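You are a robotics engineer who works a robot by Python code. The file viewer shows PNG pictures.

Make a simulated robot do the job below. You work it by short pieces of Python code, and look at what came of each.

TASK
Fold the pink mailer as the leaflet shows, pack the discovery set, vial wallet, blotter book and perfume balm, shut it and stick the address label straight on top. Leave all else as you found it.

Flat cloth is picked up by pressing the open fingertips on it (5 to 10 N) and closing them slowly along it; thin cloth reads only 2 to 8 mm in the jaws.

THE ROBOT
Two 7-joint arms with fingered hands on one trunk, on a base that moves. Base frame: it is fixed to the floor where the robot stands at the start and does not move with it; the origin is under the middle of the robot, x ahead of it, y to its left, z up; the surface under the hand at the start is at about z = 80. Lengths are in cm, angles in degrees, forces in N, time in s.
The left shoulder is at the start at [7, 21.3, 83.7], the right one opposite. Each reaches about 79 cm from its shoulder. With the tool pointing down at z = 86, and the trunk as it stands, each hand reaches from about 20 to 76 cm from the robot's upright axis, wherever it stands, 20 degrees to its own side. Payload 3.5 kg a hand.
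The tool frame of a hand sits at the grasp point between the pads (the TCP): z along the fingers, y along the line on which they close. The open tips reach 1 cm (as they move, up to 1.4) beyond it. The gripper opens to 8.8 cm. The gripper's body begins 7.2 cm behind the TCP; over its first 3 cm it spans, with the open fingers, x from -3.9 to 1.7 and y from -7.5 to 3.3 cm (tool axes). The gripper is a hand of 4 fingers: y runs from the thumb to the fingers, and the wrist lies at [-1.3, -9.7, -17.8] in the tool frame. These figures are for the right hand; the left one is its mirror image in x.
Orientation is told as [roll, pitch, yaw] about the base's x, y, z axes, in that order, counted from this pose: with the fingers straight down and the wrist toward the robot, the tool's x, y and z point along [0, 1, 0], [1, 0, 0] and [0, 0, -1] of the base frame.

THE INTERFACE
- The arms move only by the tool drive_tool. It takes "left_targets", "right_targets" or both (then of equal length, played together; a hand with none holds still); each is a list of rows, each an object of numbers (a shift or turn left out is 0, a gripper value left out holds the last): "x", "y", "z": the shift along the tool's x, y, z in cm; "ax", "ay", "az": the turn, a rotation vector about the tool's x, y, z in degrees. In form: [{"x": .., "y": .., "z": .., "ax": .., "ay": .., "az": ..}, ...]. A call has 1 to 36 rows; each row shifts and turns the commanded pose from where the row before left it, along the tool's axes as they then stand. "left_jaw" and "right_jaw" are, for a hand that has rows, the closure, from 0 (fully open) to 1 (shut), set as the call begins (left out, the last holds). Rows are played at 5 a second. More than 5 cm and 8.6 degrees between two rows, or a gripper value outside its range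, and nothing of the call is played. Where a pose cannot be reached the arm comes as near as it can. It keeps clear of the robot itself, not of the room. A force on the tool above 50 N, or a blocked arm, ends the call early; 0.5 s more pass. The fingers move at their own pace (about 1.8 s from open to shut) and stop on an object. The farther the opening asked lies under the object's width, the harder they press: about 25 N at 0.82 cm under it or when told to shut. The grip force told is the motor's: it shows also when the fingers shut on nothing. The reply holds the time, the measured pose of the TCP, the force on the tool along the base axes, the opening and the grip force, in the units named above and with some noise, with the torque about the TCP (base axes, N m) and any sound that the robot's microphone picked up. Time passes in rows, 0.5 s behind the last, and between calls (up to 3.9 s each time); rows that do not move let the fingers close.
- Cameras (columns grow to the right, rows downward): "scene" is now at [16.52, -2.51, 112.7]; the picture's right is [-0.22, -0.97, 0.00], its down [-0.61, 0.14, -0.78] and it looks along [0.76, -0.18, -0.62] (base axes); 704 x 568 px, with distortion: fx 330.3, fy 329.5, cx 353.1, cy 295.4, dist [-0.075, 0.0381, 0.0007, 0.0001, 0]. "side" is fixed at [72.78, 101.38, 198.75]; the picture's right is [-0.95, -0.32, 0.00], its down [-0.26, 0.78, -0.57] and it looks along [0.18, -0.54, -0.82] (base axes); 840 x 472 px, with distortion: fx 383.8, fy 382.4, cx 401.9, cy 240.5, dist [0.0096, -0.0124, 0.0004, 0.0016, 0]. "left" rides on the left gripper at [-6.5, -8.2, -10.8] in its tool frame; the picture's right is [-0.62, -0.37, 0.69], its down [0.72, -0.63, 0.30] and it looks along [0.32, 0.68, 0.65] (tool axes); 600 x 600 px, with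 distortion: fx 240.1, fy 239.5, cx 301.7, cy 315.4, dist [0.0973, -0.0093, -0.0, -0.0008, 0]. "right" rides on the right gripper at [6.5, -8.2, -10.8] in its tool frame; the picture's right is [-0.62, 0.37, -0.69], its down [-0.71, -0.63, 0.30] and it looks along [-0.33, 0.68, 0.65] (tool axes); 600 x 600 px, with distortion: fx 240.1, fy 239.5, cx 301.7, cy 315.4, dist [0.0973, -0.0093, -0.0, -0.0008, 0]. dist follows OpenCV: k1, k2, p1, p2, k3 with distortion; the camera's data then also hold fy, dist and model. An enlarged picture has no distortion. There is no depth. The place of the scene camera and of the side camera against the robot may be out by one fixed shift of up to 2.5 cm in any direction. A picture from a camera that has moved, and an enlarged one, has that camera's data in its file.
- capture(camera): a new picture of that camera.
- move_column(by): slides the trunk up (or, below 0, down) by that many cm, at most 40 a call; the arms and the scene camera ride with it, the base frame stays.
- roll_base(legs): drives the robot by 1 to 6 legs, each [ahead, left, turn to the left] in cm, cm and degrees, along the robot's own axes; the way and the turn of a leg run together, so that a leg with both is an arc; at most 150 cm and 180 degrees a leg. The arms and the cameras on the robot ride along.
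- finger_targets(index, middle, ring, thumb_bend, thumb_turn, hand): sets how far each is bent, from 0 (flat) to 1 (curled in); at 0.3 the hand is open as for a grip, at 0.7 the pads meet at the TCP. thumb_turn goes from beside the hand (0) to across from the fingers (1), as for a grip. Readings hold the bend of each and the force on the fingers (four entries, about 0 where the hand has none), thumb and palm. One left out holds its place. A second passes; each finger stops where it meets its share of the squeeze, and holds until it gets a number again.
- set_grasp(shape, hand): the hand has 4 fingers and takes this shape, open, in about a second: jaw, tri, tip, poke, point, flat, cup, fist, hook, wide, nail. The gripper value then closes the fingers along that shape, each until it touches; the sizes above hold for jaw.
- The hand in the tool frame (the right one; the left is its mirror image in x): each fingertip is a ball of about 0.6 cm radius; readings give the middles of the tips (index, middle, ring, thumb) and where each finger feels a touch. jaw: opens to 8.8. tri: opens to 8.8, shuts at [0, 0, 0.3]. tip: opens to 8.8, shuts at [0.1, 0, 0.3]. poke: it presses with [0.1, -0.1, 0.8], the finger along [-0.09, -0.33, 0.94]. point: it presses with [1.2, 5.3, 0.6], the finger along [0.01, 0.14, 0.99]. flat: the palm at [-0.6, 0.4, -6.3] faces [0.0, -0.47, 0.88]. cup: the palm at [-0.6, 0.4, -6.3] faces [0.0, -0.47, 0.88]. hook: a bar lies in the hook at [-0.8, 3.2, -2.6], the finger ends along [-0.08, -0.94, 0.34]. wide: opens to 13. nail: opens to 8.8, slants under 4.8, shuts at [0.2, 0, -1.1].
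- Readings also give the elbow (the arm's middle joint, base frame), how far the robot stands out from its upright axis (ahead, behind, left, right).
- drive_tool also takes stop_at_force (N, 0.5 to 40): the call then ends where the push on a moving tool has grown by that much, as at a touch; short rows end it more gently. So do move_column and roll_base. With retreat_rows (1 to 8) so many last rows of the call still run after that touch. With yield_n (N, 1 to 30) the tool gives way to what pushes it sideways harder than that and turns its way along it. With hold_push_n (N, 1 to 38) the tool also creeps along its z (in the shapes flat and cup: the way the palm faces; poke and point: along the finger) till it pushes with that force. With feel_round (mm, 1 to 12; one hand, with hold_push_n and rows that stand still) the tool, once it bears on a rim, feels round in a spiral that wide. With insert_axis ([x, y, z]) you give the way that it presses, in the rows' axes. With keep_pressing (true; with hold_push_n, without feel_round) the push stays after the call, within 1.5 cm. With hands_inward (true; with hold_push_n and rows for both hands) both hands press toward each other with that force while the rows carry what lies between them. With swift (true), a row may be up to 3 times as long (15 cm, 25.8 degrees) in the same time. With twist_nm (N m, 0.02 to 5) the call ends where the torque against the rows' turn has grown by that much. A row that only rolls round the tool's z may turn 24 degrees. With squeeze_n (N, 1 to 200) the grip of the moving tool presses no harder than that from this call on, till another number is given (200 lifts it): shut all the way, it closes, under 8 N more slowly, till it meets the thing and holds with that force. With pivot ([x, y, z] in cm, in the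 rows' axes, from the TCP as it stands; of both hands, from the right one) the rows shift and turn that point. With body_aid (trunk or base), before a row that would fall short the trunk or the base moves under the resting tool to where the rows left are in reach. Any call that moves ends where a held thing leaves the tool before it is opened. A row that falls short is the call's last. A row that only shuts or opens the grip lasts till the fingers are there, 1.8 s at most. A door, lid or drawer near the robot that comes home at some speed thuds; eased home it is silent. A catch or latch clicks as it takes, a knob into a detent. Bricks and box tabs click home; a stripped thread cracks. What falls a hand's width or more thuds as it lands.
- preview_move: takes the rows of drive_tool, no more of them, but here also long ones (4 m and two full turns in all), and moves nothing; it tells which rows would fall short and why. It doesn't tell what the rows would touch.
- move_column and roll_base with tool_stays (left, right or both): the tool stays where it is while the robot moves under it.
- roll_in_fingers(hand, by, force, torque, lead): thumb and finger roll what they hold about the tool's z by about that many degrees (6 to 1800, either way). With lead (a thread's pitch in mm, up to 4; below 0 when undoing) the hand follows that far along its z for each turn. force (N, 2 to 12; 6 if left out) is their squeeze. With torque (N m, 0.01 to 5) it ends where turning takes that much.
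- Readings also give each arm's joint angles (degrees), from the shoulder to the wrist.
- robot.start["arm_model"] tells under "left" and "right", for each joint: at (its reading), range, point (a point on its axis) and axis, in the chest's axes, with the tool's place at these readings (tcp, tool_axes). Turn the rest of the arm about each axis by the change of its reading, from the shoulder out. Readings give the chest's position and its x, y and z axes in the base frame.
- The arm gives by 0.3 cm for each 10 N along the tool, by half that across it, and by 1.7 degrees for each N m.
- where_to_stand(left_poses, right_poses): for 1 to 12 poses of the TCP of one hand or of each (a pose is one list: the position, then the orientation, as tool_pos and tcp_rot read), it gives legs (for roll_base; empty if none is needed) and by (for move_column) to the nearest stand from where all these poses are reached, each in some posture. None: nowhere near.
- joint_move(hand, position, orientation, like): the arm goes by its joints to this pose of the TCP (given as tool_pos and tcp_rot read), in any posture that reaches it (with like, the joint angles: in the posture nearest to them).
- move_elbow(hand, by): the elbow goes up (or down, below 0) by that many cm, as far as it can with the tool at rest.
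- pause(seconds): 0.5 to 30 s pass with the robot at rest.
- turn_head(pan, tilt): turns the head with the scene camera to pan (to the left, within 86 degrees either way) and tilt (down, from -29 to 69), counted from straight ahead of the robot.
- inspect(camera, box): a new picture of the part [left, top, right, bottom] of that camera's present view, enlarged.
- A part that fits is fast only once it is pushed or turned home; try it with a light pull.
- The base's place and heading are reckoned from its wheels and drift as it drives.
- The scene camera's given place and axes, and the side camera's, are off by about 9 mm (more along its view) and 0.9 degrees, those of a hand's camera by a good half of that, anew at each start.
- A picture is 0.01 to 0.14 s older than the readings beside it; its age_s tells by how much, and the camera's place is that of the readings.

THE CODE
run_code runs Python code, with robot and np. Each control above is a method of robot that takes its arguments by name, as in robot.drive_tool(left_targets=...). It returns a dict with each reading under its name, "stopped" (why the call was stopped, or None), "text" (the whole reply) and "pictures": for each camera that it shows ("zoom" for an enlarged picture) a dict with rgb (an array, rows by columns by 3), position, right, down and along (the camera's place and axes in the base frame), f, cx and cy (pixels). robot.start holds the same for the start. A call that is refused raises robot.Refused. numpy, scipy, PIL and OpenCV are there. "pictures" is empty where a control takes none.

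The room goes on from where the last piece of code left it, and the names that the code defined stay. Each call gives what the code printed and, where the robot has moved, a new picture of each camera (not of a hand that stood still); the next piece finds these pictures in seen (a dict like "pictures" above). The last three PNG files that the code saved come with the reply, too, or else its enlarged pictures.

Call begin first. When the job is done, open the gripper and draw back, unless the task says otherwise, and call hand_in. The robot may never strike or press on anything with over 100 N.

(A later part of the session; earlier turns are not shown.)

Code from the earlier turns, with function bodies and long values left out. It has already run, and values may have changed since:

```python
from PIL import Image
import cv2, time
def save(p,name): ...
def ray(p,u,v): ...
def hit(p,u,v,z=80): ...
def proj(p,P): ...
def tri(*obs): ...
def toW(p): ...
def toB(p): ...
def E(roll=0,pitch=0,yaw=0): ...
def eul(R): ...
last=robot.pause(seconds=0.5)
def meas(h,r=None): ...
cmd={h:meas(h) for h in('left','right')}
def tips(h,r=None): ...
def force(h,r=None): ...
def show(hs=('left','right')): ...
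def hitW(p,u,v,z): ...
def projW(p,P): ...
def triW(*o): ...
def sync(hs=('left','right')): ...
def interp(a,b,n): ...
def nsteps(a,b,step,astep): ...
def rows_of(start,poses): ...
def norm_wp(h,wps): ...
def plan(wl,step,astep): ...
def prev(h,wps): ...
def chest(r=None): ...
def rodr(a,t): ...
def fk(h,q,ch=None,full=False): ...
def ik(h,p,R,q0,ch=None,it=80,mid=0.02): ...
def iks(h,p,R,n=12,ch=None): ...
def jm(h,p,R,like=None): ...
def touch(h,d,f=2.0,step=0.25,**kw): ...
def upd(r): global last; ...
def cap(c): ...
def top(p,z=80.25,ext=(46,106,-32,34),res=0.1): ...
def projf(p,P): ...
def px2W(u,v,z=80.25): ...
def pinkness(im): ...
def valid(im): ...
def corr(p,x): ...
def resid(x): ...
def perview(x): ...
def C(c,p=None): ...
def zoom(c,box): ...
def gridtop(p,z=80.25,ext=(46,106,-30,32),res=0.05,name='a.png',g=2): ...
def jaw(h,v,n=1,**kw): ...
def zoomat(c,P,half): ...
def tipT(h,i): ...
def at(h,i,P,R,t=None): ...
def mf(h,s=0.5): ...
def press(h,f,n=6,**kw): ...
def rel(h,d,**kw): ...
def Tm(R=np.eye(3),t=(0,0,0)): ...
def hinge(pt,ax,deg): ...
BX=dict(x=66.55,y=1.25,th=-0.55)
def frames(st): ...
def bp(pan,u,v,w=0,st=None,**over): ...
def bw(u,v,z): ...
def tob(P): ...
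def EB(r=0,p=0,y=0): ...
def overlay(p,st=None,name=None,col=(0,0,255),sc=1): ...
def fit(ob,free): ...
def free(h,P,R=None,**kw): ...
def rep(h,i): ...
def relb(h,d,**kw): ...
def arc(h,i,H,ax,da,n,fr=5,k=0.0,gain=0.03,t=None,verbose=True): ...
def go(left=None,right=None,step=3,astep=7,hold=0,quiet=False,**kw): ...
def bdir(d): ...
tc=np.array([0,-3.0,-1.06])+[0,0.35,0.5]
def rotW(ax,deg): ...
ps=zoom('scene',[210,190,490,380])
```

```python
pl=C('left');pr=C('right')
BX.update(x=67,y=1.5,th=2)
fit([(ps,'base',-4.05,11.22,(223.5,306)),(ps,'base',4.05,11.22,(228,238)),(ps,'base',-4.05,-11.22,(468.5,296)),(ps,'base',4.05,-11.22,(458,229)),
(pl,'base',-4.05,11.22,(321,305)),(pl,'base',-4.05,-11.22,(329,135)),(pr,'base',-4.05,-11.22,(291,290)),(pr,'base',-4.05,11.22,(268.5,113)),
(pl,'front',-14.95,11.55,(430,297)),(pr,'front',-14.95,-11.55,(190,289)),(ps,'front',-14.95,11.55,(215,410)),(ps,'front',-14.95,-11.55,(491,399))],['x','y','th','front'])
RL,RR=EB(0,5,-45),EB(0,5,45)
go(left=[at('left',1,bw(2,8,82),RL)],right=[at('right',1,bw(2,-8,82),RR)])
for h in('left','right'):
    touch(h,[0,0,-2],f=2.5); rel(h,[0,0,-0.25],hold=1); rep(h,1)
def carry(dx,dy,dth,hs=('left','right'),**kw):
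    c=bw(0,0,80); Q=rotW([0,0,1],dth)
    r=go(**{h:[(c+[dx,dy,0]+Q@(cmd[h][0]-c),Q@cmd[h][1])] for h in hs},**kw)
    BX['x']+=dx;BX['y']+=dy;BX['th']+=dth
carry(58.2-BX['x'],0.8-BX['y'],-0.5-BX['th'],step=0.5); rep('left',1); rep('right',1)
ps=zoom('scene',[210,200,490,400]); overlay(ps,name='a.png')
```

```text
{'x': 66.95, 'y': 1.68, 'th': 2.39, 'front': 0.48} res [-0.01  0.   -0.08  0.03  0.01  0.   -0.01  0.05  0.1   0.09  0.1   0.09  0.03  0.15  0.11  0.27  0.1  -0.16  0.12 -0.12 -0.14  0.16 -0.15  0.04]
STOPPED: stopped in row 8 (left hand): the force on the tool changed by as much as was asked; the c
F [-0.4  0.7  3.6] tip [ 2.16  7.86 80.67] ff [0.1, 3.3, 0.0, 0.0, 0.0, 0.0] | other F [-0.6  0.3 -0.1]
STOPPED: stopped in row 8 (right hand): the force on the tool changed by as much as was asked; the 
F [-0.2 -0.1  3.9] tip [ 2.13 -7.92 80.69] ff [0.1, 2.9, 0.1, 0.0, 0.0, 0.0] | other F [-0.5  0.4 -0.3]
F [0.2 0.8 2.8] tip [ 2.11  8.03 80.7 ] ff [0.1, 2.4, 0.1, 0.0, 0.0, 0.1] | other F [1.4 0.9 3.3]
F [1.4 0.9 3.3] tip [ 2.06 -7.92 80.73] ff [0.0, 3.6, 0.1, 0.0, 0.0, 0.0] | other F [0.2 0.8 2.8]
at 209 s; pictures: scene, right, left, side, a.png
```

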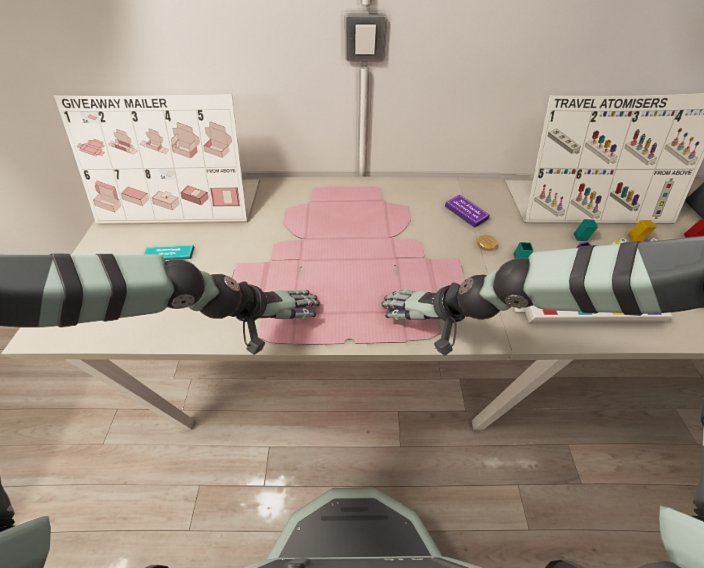

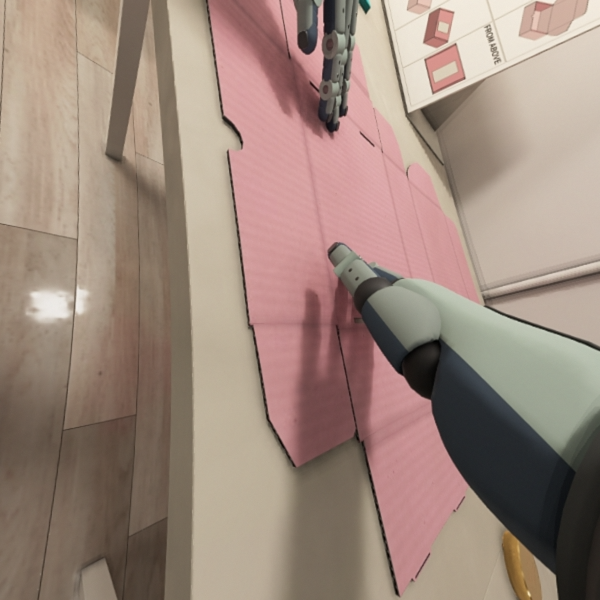

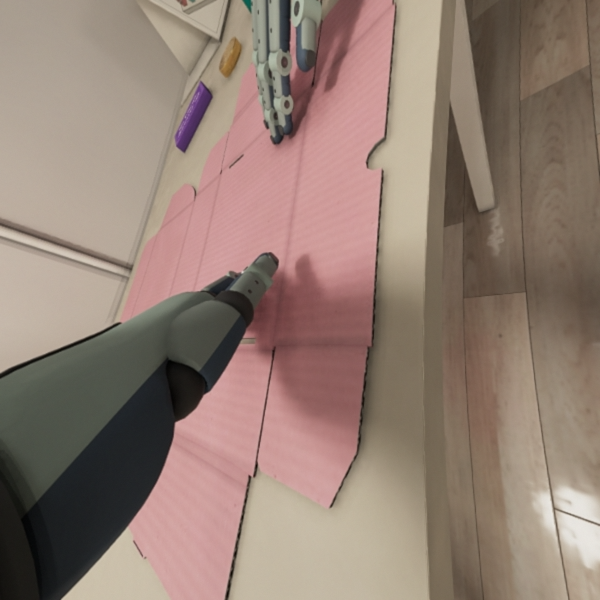

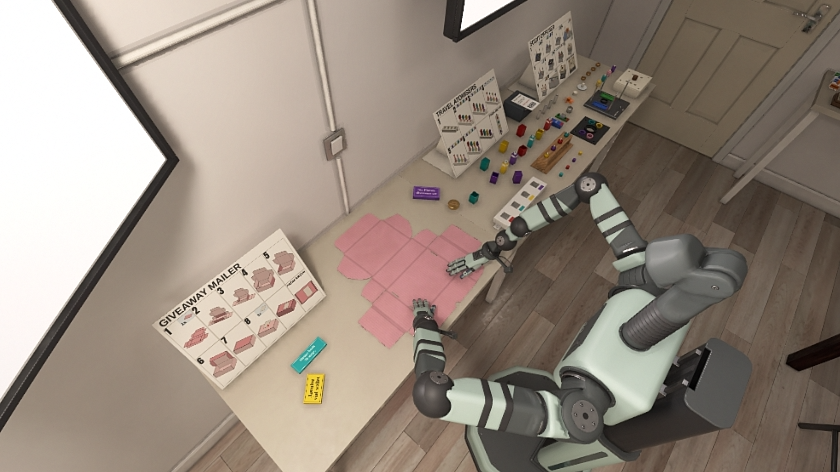

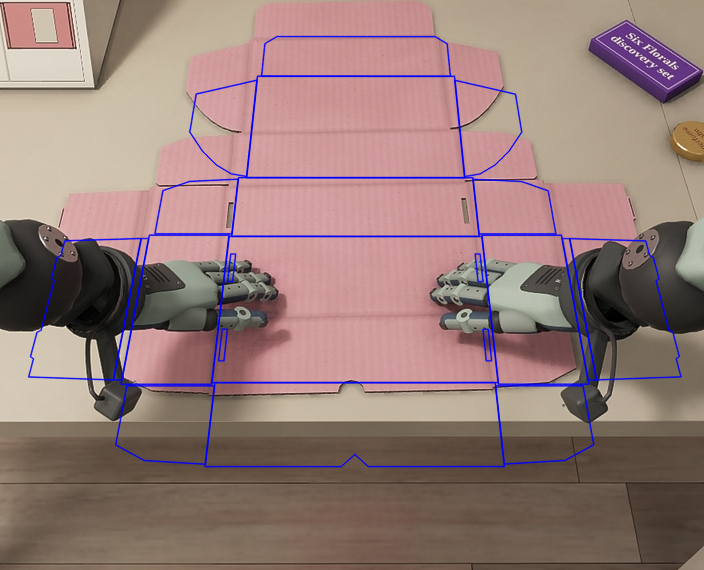

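```python
BX.update(x=65,y=1.2,th=0.5)
fit([(ps,'base',4.05,11.22,(230.5,215)),(ps,'base',4.05,-11.22,(464.5,211)),(ps,'front',-14.95,1.05,(338,391)),(ps,'front',-14.95,-1.05,(364,390))],['x','y','th'])
go(left=[cmd['left'][0]+[0,3,7]],right=[cmd['right'][0]+[0,-3,7]])
for h in('left','right'): upd(robot.set_grasp(shape='poke',hand=h))
RL,RR=EB(0,0,-30),EB(0,0,30)
go(left=[at('left',0,bw(9.2,23,86),RL),at('left',0,bw(9.2,23,81.5),RL)],right=[at('right',0,bw(9.2,-23,86),RR),at('right',0,bw(9.2,-23,81.5),RR)])
for h in('left','right'):
    touch(h,[0,0,-1.5],f=2); rel(h,[0,0,-0.05],hold=1); rep(h,0)
go(left=[cmd['left'][0]+bdir([-1.45,0,0])],right=[cmd['right'][0]+bdir([-1.45,0,0])],step=0.3)
carry(58.2-BX['x'],0,-0.5-BX['th'],step=0.5); rep('left',0); rep('right',0)
go(left=[cmd['left'][0]+[1,0,0.3],cmd['left'][0]+[1,0,6]],right=[cmd['right'][0]+[1,0,0.3],cmd['right'][0]+[1,0,6]])
ps=zoom('scene',[210,200,490,400]); overlay(ps,name='a.png')
```

```text
{'x': 64.66, 'y': 1.36, 'th': 0.76} res [-0.07 -0.06  0.06 -0.05  0.02  0.02 -0.01  0.06]
  off left [0.09 0.17 0.39] 0.8
STOPPED: stopped in row 6 (left hand): the force on the tool changed by as much as was asked; the c
F [ 0.1 -0.3 -1.2] tip [ 8.59 23.08 80.59] ff [0.2, 0.0, 0.0, 0.1, 0.0, 0.0] | other F [-0.1  0.7 -0.3]
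STOPPED: stopped in row 6 (right hand): the force on the tool changed by as much as was asked; the 
F [0.1 0.  3. ] tip [  8.98 -23.3   80.65] ff [2.6, 0.0, 0.0, 0.0, 0.0, 0.1] | other F [-0.6  0.2  0.5]
F [ 0.4 -0.1  1.1] tip [ 7.16 23.06 80.67] ff [1.6, 0.0, 0.1, 0.0, 0.1, 0.0] | other F [0.7 0.6 4.7]
F [0.7 0.6 4.7] tip [  7.49 -23.07  80.67] ff [5.7, 0.0, 0.1, 0.1, 0.1, 0.0] | other F [ 0.4 -0.1  1.1]
at 227 s; pictures: scene, right, left, side, a.png
```

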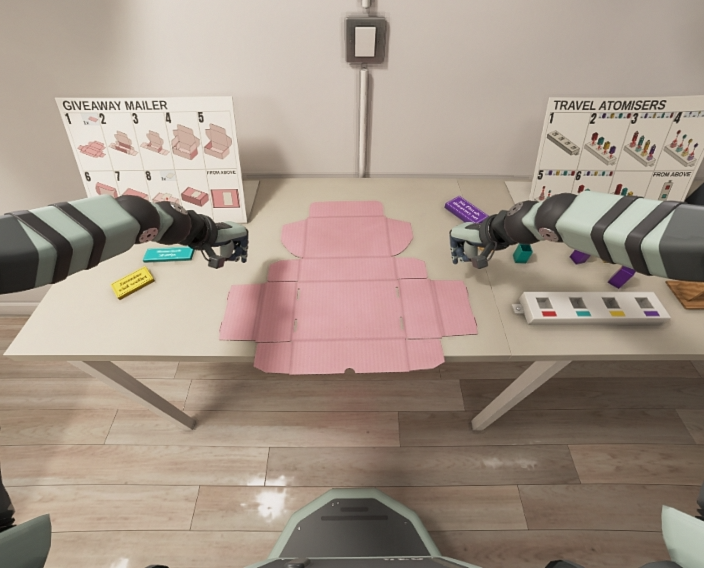

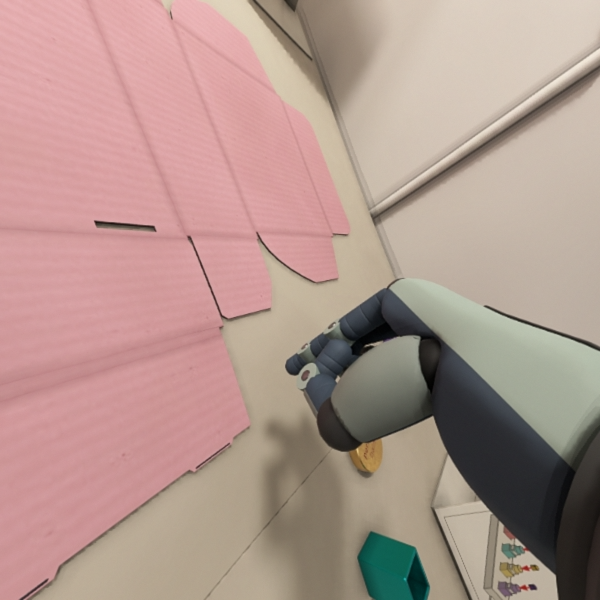

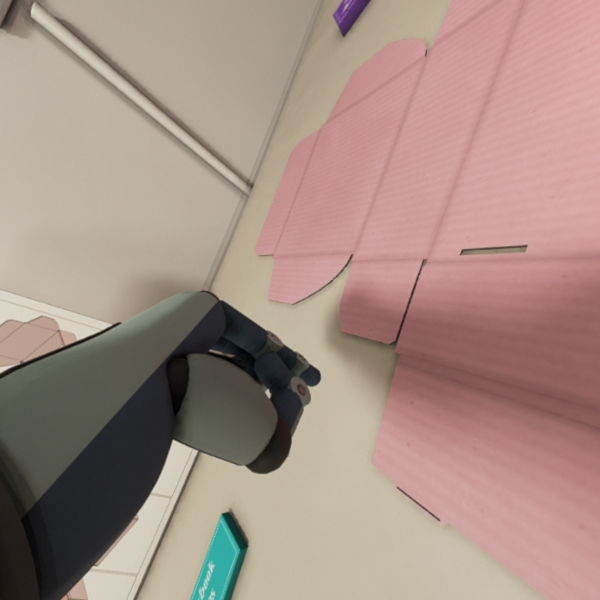

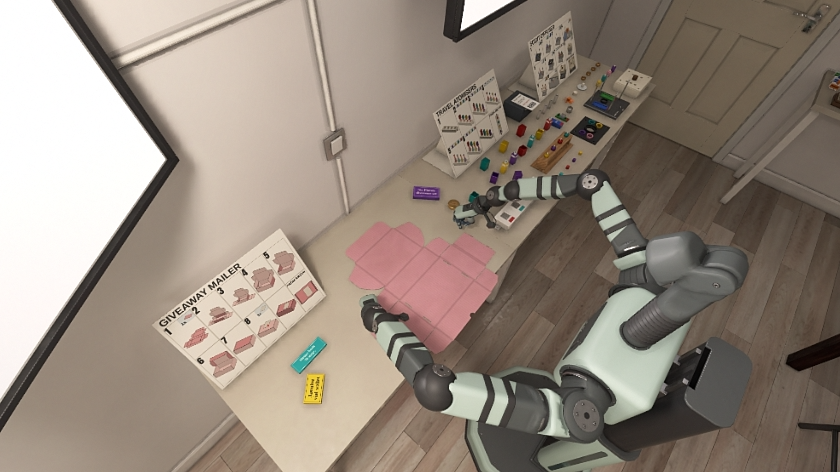

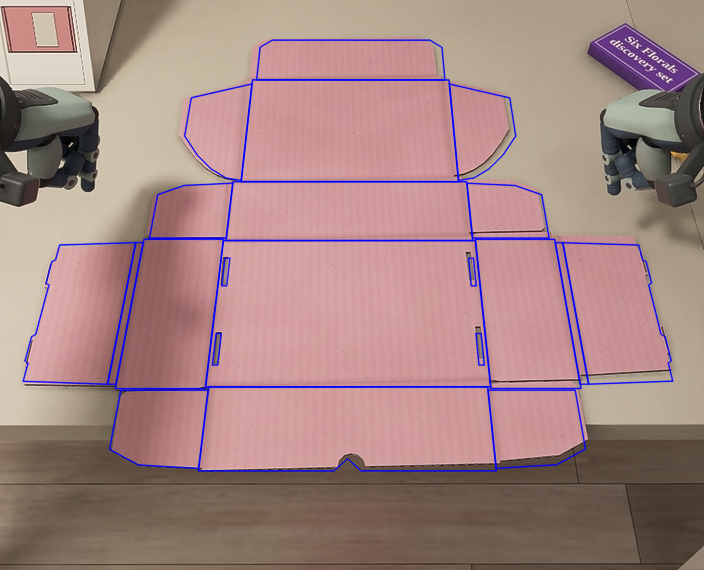

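```python
fit([(ps,'base',4.05,11.22,(223.5,272)),(ps,'base',4.05,-11.22,(469.5,266)),(ps,'base',-4.05,11.22,(215.5,349)),(ps,'base',-4.05,-11.22,(479.5,343)),(C('left'),'base',4.05,11.22,(493,250)),(C('right'),'base',4.05,-11.22,(125,226))],['x','y','th'])
upd(robot.set_grasp(shape='nail',hand='right')); jaw('right',0.45,2); upd(robot.finger_targets(index=0.95,hand='right')); print(last['right_fingertips'])
RL=EB(0,0,-80); Rr=EB(0,-25,20)
sync()
go(left=[at('left',0,bw(-2,3,88),RL),at('left',0,bw(-2,3,81.4),RL)],right=[at('right',3,bw(-17,-6,88),Rr),at('right',3,bw(-17.5,-4,82),Rr)])
press('left',18,8); rep('left',0)
go(right=[at('right',3,bw(-17.5,-4,78.7),Rr),at('right',3,bw(-13.6,-3,78.7),Rr)],step=1); rep('right',3); print(last['right_joint angles'],tips('right')[3])
```

```text
{'x': 58.37, 'y': 1.48, 'th': 0.93} res [-0.06  0.04 -0.05  0.13  0.05  0.07 -0.07  0.09 -0.04  0.25  0.09  0.33]
[[0.45, 0.23, -2.2], [-0.76, -0.3, -3.98], [-2.08, -0.62, -4.62], [-0.04, -3.1, -1.15]]
F [-1.3 -4.2 17.2] tip [-1.91  2.91 80.9 ] ff [17.2, 0.0, 0.1, 0.0, 0.0, 0.0] | other F [-0.2  0.  -0.4]
F [-3.6 -0.6 -0.2] tip [-13.8   -2.94  78.95] ff [0.0, 0.0, 0.0, 0.0, 3.7, 0.0] | other F [-1.7 -1.9 18.9]
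[106.0, -11.4, 28.9, 119.2, 35.6, 72.4, 11.5] [44.62 -1.68 78.95]
at 240 s; pictures: scene, right, left, side
```

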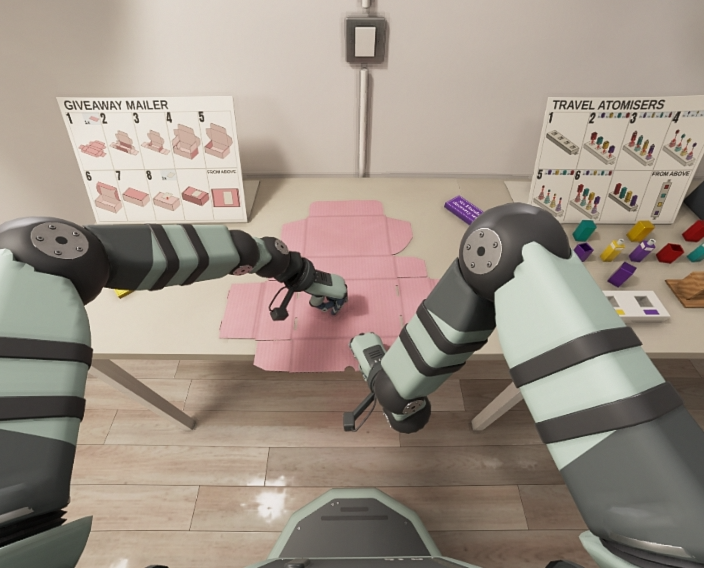

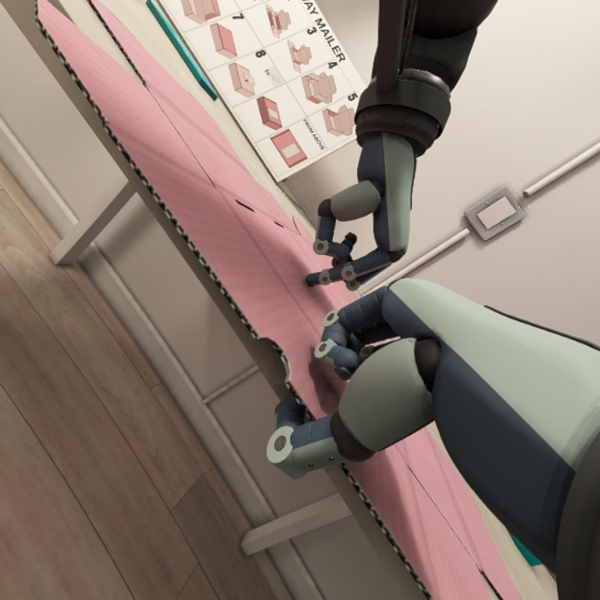

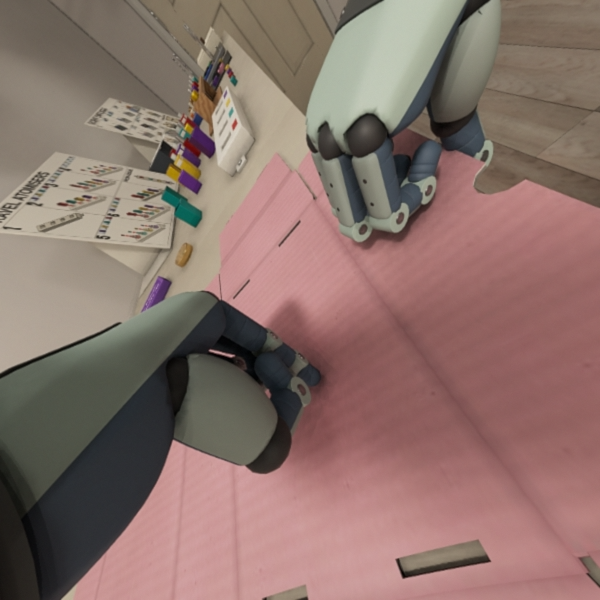

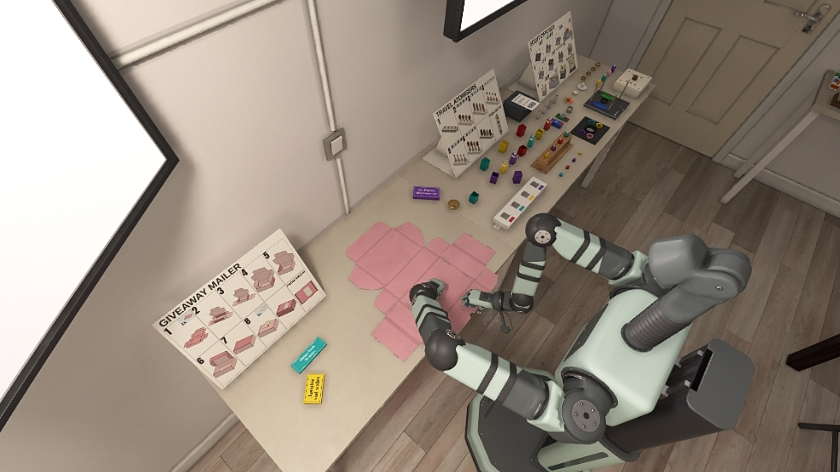

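```python
relb('right',[-0.25,0,0.3]); 
arc('right',3,bw(-7.65,0,80.1),bdir([0,1,0]),10,8,fr=None,k=0.25)
```

```text
tip [-13.84  -2.67  80.01] r 6.19 Fr 1.5 Ft -1.7 oth [ 2.3 -6.1 15.3]
tip [-13.66  -2.77  81.05] r 6.09 Fr 0.3 Ft -4.0 oth [ 0.6 -3.8 16. ]
tip [-13.56  -2.75  81.95] r 6.20 Fr -0.4 Ft -4.7 oth [ 0.3 -2.  18.5]
tip [-13.09  -2.77  82.91] r 6.13 Fr -0.8 Ft -3.8 oth [ 0.4  0.1 17.4]
tip [-12.71  -2.89  83.78] r 6.26 Fr -0.2 Ft -4.4 oth [-0.  -0.8 19. ]
tip [-11.89  -2.78  84.63] r 6.21 Fr -1.0 Ft -3.9 oth [-0.  -0.2 19.3]
tip [-11.09  -2.95  85.3 ] r 6.24 Fr -1.9 Ft -4.7 oth [-1.   0.2 17.9]
tip [-10.06  -2.76  85.81] r 6.20 Fr -1.7 Ft -3.8 oth [-0.7  0.6 19.2]
at 251 s; pictures: scene, right, left, side
```

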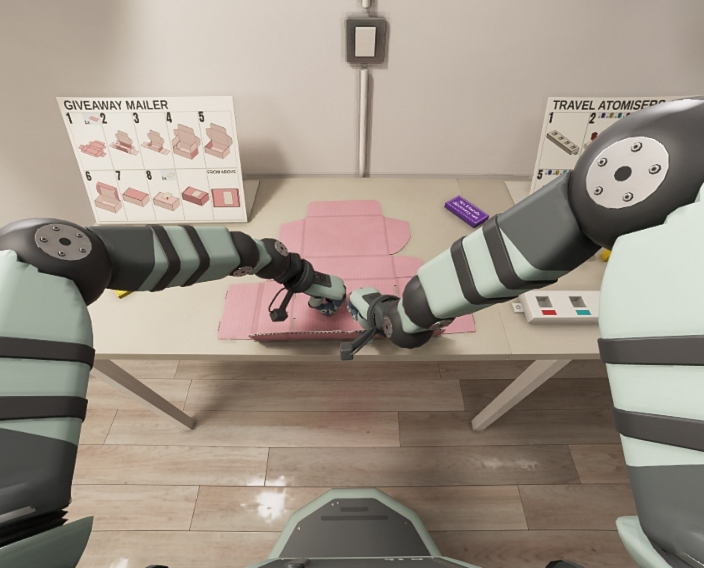

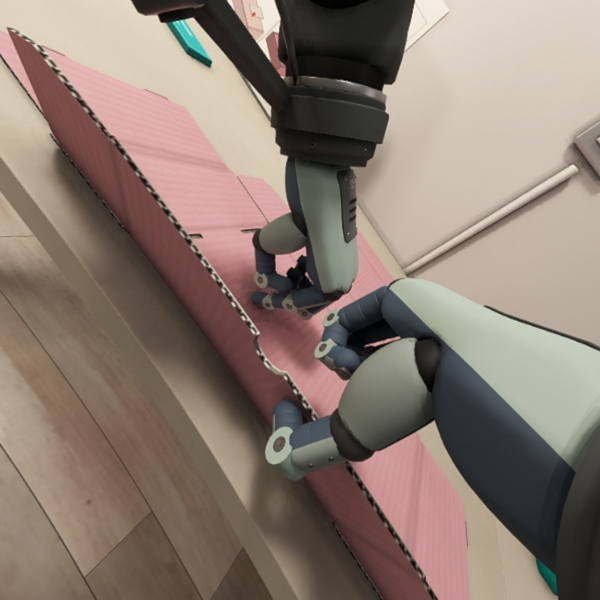

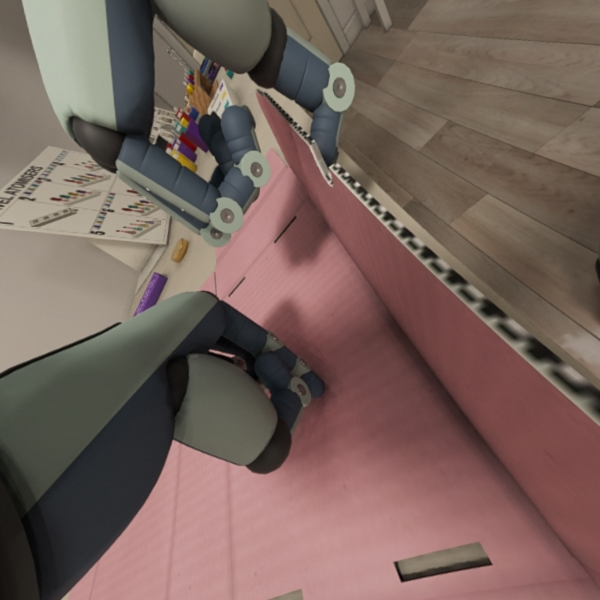

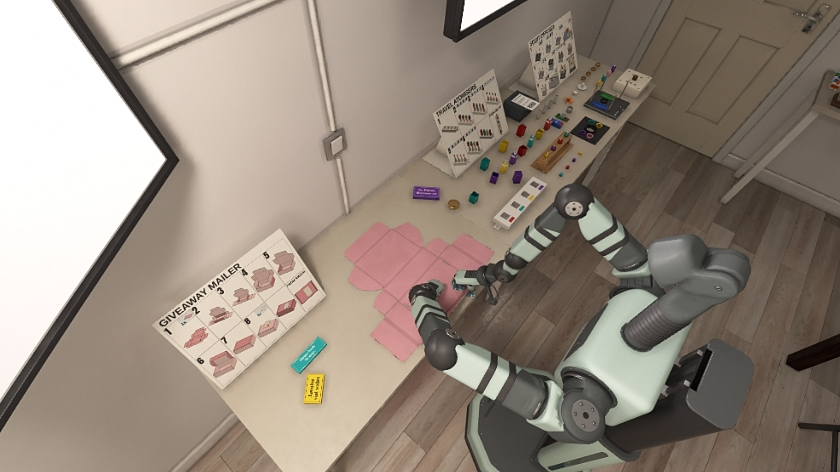

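```python
pr=C('right');BX['front']=75
fit([(pr,'front',-14.95,1.05,(256,335)),(pr,'front',-14.95,-1.05,(287,374))],['front'])
arc('right',3,bw(-7.65,0,80.1),bdir([0,1,0]),-7,6,fr=None,k=0.25)
BX['front']=50
pl=C('left',cap('left')); pr=C('right',cap('right')); 
Image.fromarray(np.hstack([overlay(pl),overlay(pr)])).save('a.png')
```

```text
{'front': 71.36} res [0.32 0.3  0.07 0.23]
tip [-10.71  -2.65  85.44] r 6.15 Fr 0.2 Ft -2.1 oth [-2.8  3.7 20.7]
tip [-11.35  -2.61  85.18] r 6.29 Fr -0.0 Ft -0.8 oth [-2.2  7.9 24.9]
tip [-11.83  -2.64  84.69] r 6.21 Fr 1.0 Ft -1.4 oth [-1.7  6.9 20.9]
tip [-12.1   -2.8   84.05] r 5.95 Fr 0.1 Ft -0.6 oth [-2.3  6.  19.6]
tip [-12.63  -2.79  83.62] r 6.10 Fr -0.1 Ft 0.6 oth [ 0.2  4.1 19.1]
tip [-13.07  -2.83  82.96] r 6.13 Fr -0.0 Ft 0.4 oth [ 0.2  4.2 19.3]
at 258 s; pictures: scene, right, left, side, a.png
```

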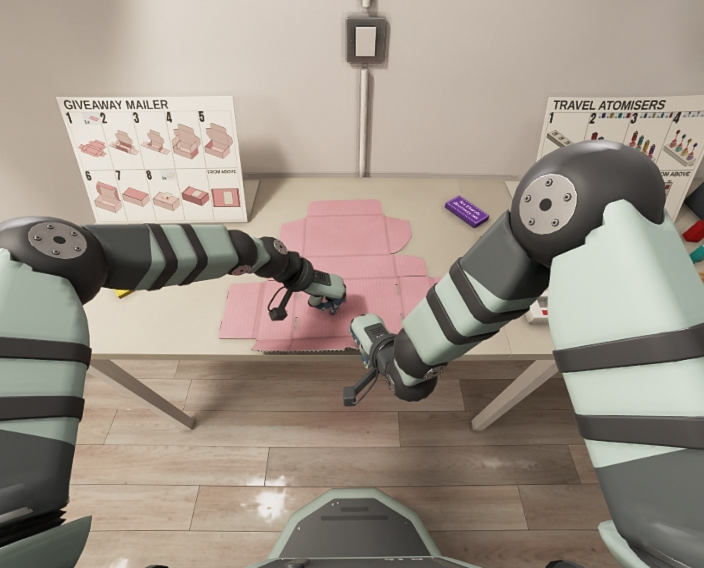

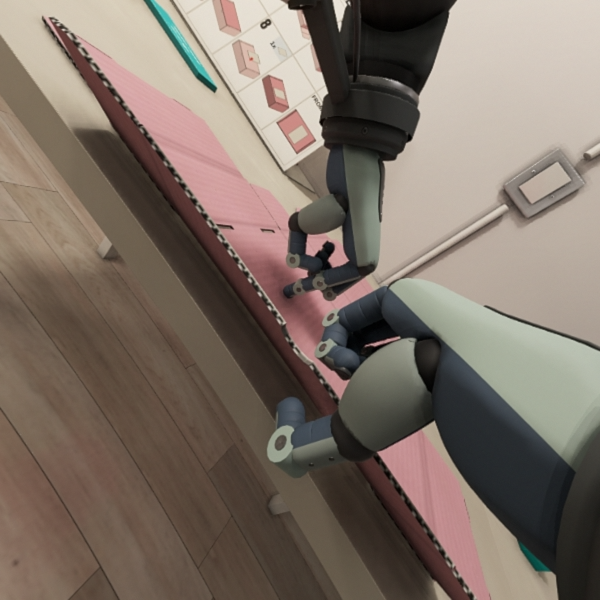

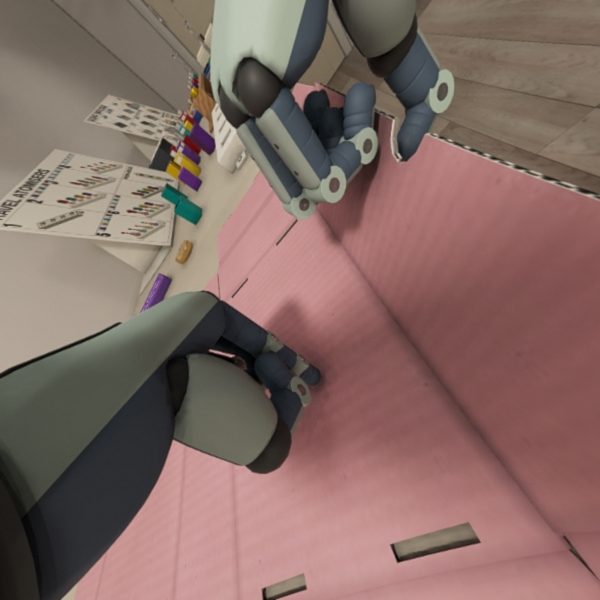

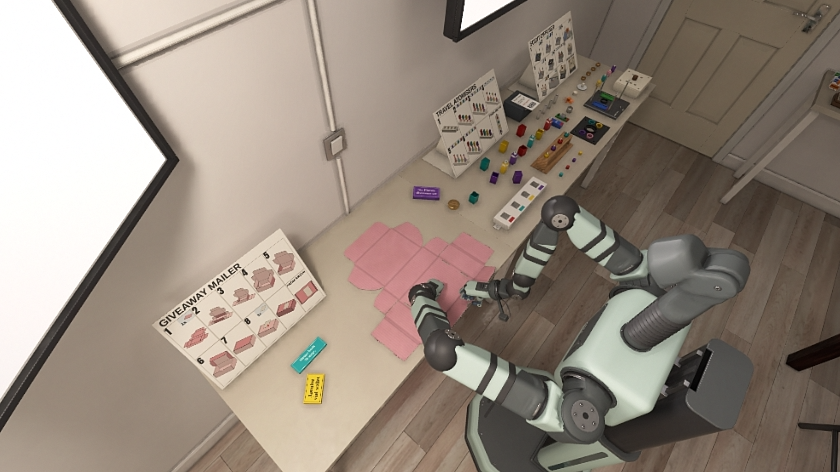

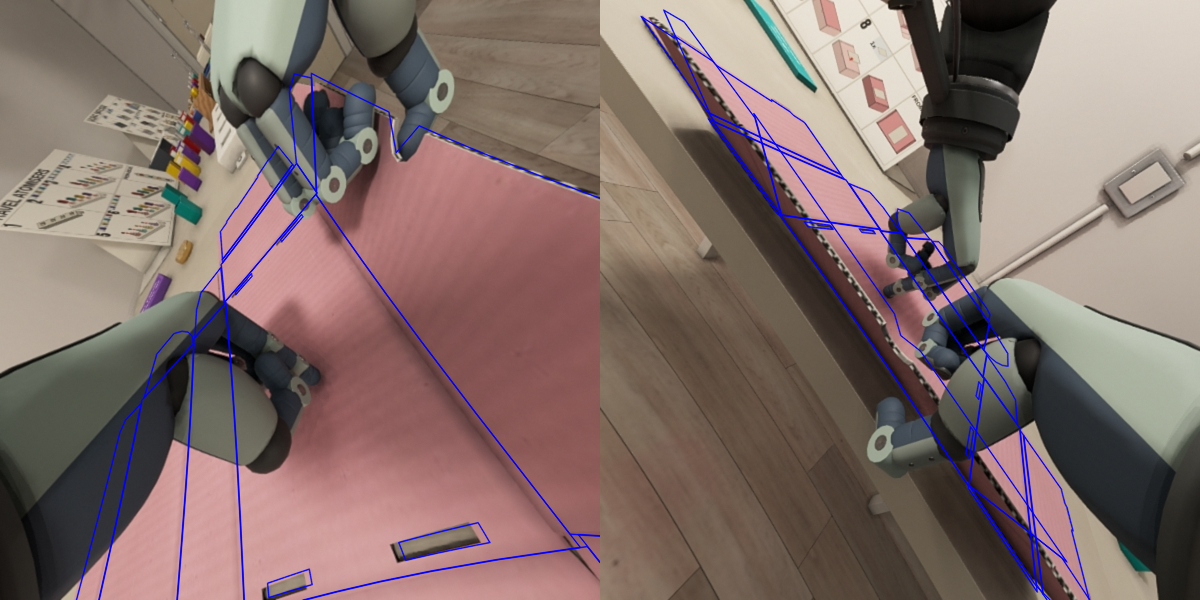

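```python
fit([(pl,'base',-4.05,11.22,(436,542)),(pl,'base',4.05,11.22,(285,587)),(pl,'base',-4.05,-11.22,(287,233)),(pl,'base',4.05,-11.22,(240,288)),(pr,'front',-14.95,1.05,(283,324)),(pl,'front',-14.95,1.05,(427,133)),(pl,'front',-14.95,-1.05,(394,117))],['x','y','th','front'])
go(left=[cmd['left'][0]+[0,0,4]],quiet=True); sync('left')
go(left=[at('left',0,bw(0.3,4,81.4),EB(0,0,-85))]); press('left',22,8); rep('left',0)
H=bw(-7.65,0,80.1)
def onarc(v,ang,r,u0=-7.65): return bw(u0-r*np.cos(np.radians(ang)),v,80.1+r*np.sin(np.radians(ang)))
go(right=[at('right',3,onarc(-4.5,35,6.2),EB(0,-15,5))],step=1)
arc('right',3,H,bdir([0,1,0]),10,7,fr=None,k=0.3)
BX['front']=110
pl=C('left',cap('left')); pr=C('right',cap('right')); 
Image.fromarray(np.hstack([overlay(pl),overlay(pr)])).save('a.png')
```

```text
{'x': 58.76, 'y': 1.54, 'th': 1.93, 'front': 43.89} res [-0.13 -0.02  0.07  0.07 -0.01 -0.04  0.02  0.01  0.15 -0.03 -0.   -0.09  0.1   0.06]
F [-5.2 -2.5 22.1] tip [ 0.22  4.4  81.01] ff [22.5, 0.0, 0.0, 0.0, 0.0, 0.0] | other F [-0.2 -0.2  0.4]
tip [-12.05  -4.43  84.33] r 6.10 Fr -0.5 Ft -1.9 oth [-5.3 -2.7 21.9]
tip [-11.39  -4.29  84.93] r 6.11 Fr -0.4 Ft -1.8 oth [-5.6  0.8 23.2]
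tip [-10.51  -4.36  85.54] r 6.14 Fr -1.6 Ft -3.2 oth [-4.9  0.7 23.2]
tip [-9.43 -4.25 85.82] r 5.99 Fr -1.1 Ft -3.8 oth [-4.   1.6 23.7]
tip [-8.41 -4.44 86.1 ] r 6.05 Fr -2.8 Ft -3.3 oth [-3.5  1.1 24.2]
tip [-7.25 -4.25 86.11] r 6.02 Fr -1.5 Ft -4.0 oth [-4.   1.1 23.5]
tip [-6.31 -4.36 85.87] r 5.93 Fr -1.3 Ft -3.3 oth [-2.8  0.8 23.5]
at 271 s; pictures: scene, right, left, side, a.png
```

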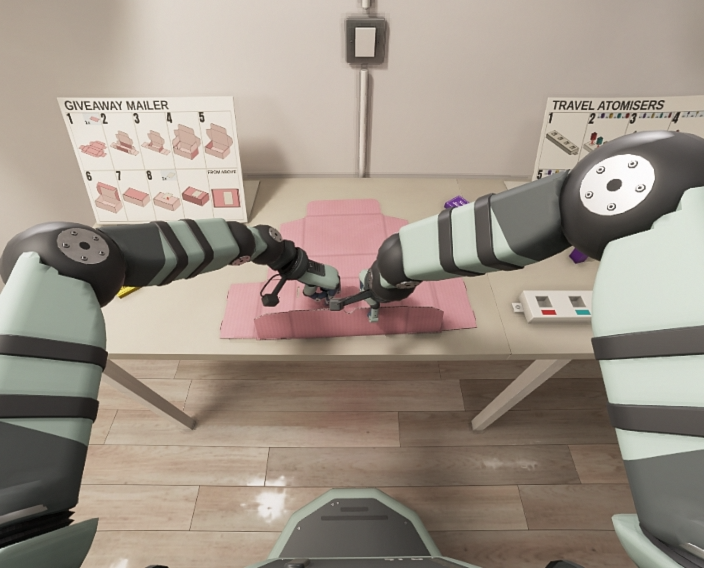

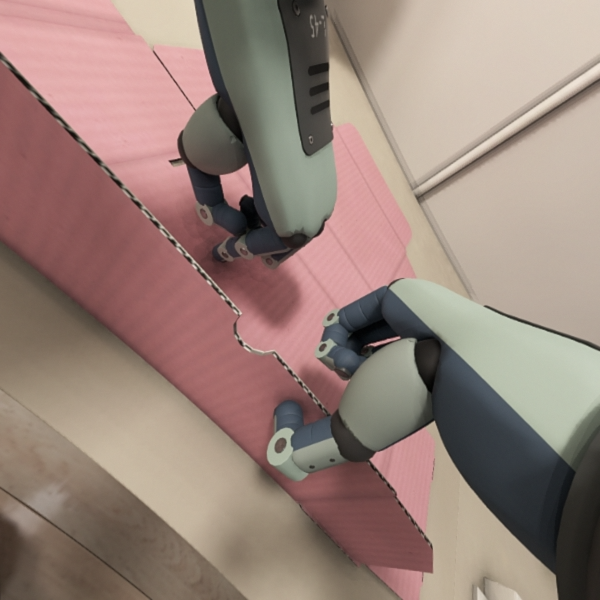

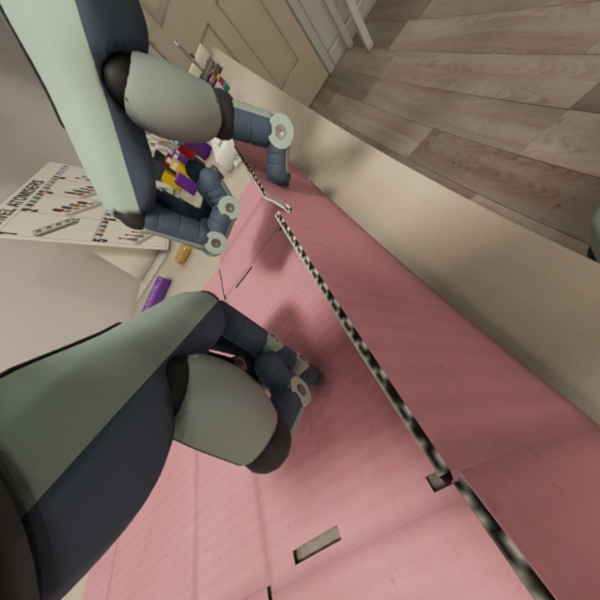

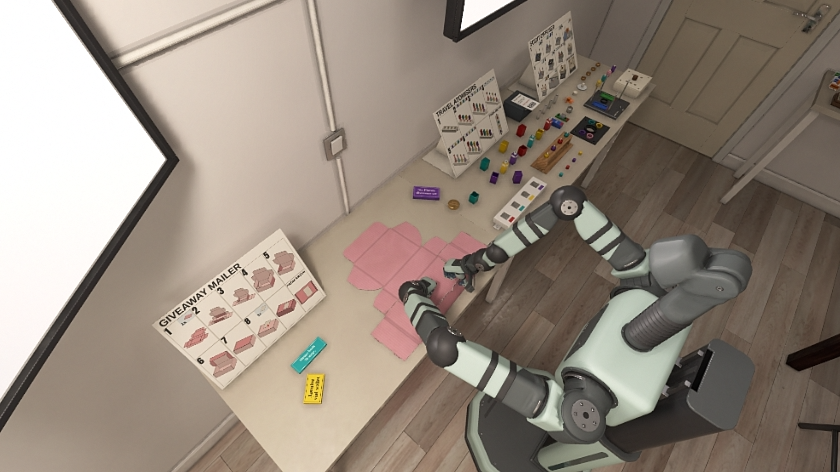

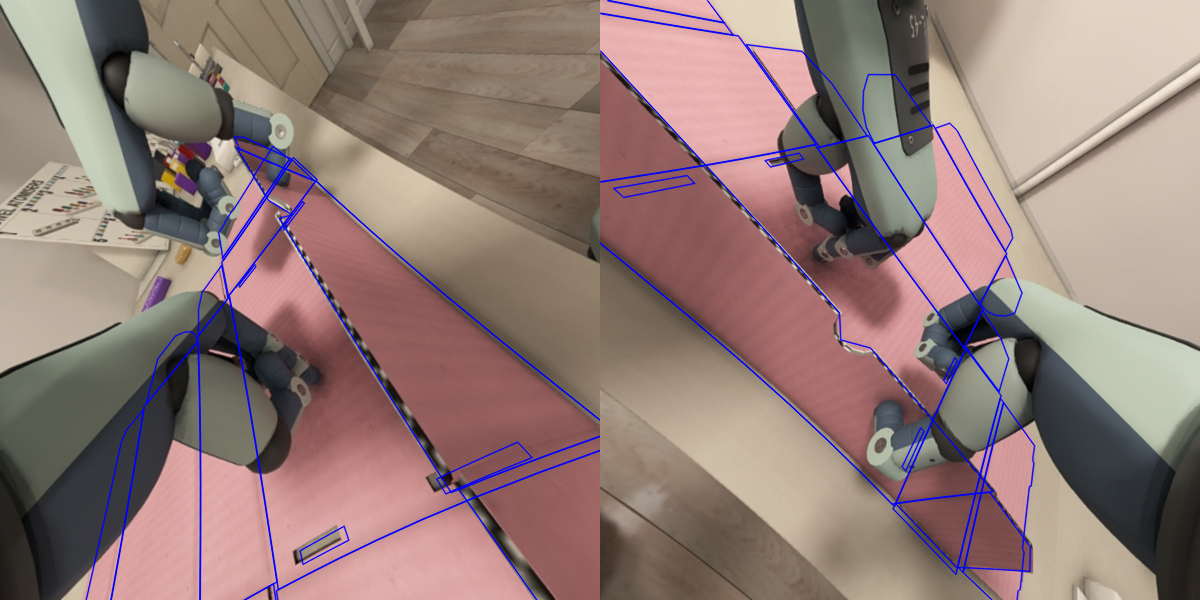

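```python
arc('right',3,H,bdir([0,1,0]),7,1,fr=None,k=0.3)
pk=C('left',cap('left'))
arc('right',3,H,bdir([0,1,0]),-10,4,fr=None,k=0.3)
BX['front']=90
pl=C('left',cap('left')); pr=C('right',cap('right')); 
Image.fromarray(np.hstack([overlay(pk,{**BX,'front':117}),overlay(pl),overlay(pr)])).save('a.png')
```

```text
tip [-5.59 -4.24 85.77] r 6.03 Fr -1.5 Ft -4.2 oth [-3.1  1.5 23.6]
tip [-6.6  -4.28 86.16] r 6.15 Fr -1.2 Ft -2.8 oth [-3.9  1.2 23.9]
tip [-7.46 -4.29 86.22] r 6.12 Fr -0.4 Ft -1.7 oth [-3.6  0.4 22.6]
tip [-8.51 -4.28 86.26] r 6.22 Fr 0.6 Ft -1.2 oth [-3.5  1.5 23.8]
tip [-9.47 -4.21 85.97] r 6.15 Fr 0.1 Ft 0.2 oth [-3.8  2.  23.8]
at 277 s; pictures: scene, right, side, a.png
```

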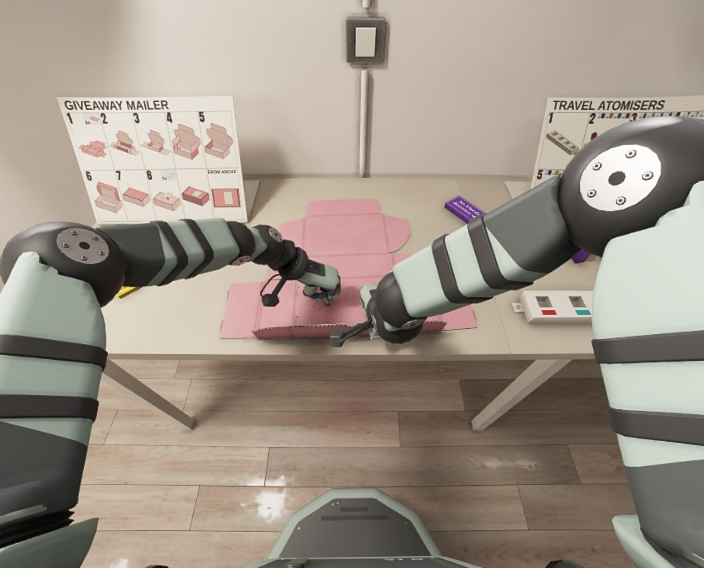

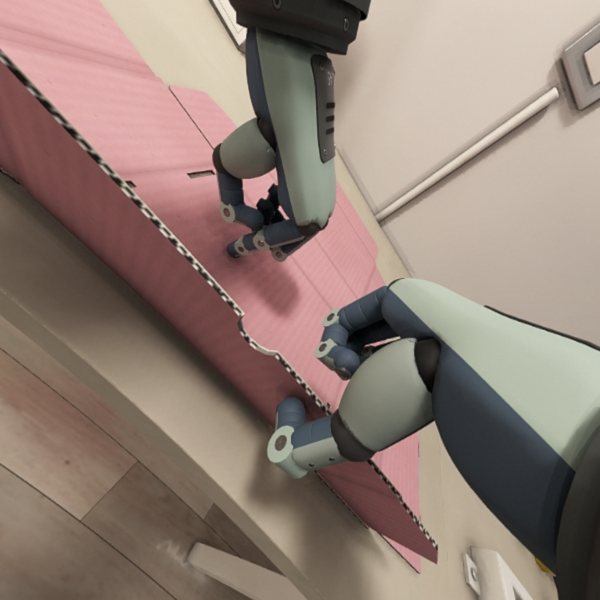

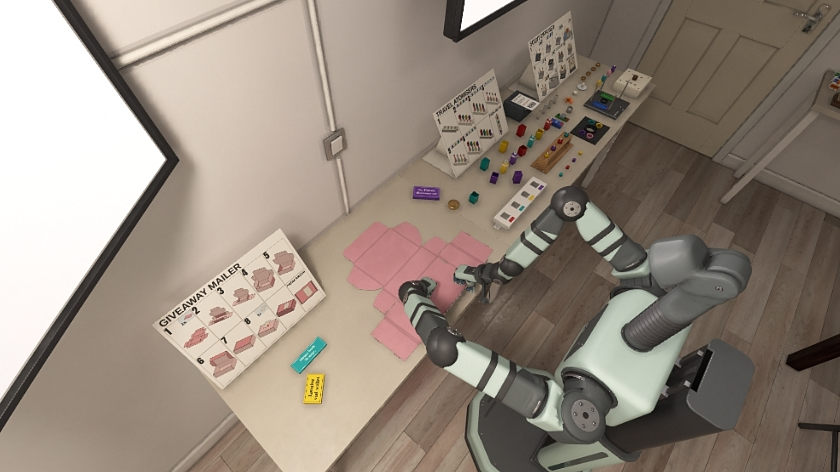

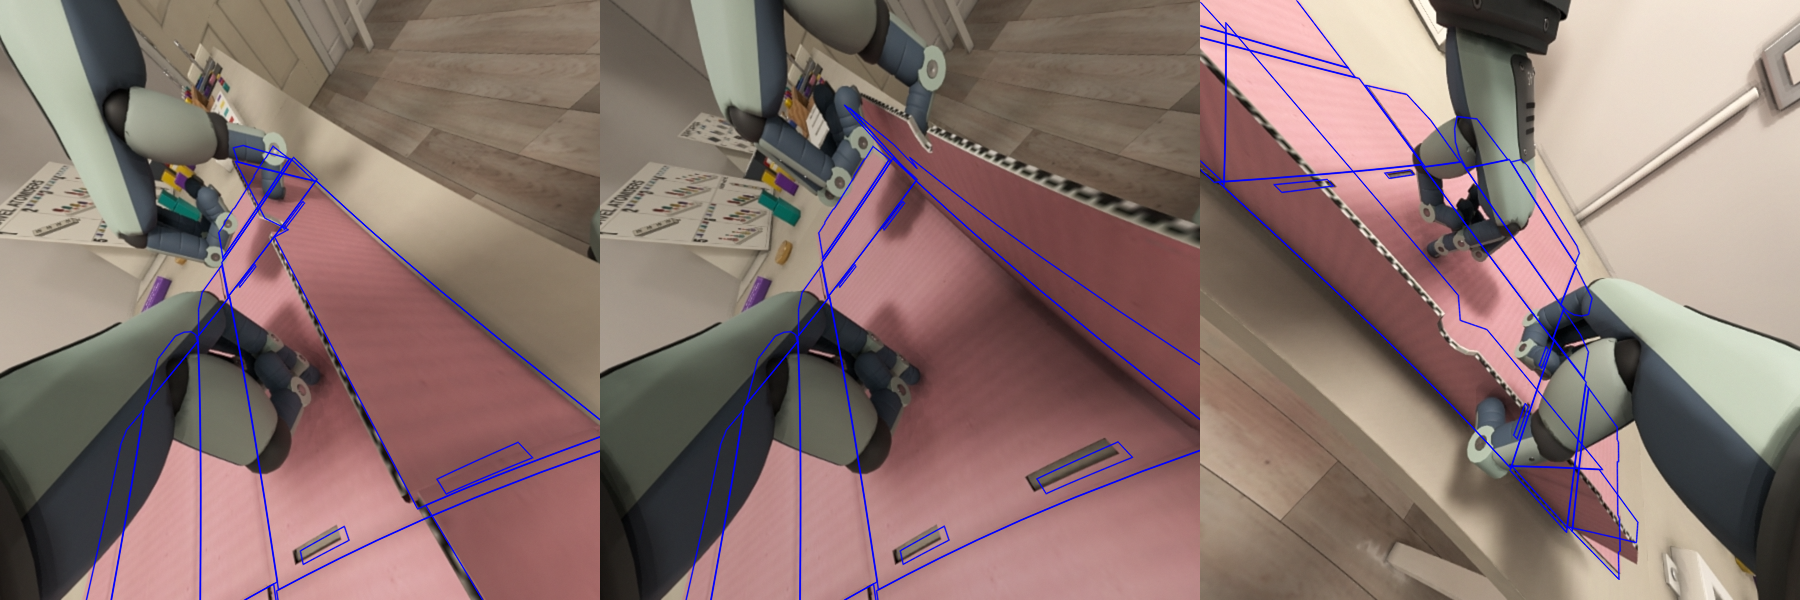

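```python
arc('right',3,H,bdir([0,1,0]),-10,2,fr=None,k=0.3)
def edgeang(p,pan,key,P0,P1,rng,st=None):
    "draw the given edge for several angles"
    im=np.ascontiguousarray(p['rgb']).copy()
    for a in rng:
        Q=np.linspace(bp(pan,*P0,st=st,**{key:a}),bp(pan,*P1,st=st,**{key:a}),20); uv=projf(p,toB(Q)); uv=uv[uv[:,0]>-900]
        if len(uv)<2: continue
        cv2.polylines(im,[(uv*16).astype(np.int32)],False,(0,0,255) if a!=90 else (0,160,0),1,cv2.LINE_AA,4)
        ok=uv[(uv[:,0]>10)&(uv[:,0]<im.shape[1]-30)&(uv[:,1]>15)&(uv[:,1]<im.shape[0]-5)]
        if len(ok): cv2.putText(im,str(a),tuple(ok[-1].astype(int).tolist()),0,0.45,(0,0,255),1)
    return im
pl=C('left',cap('left'));pr=C('right',cap('right'))
Image.fromarray(np.hstack([edgeang(p,'front','front',(-14.95,-11),(-14.95,11),range(60,101,10)) for p in(pl,pr)])).save('a.png')
```

```text
tip [-10.49  -4.14  85.36] r 5.98 Fr -0.2 Ft 1.2 oth [-3.3  1.4 24. ]
tip [-11.34  -4.16  84.97] r 6.11 Fr -0.5 Ft -0.0 oth [-2.9  0.7 23.8]
at 279 s; pictures: scene, right, side, a.png
```

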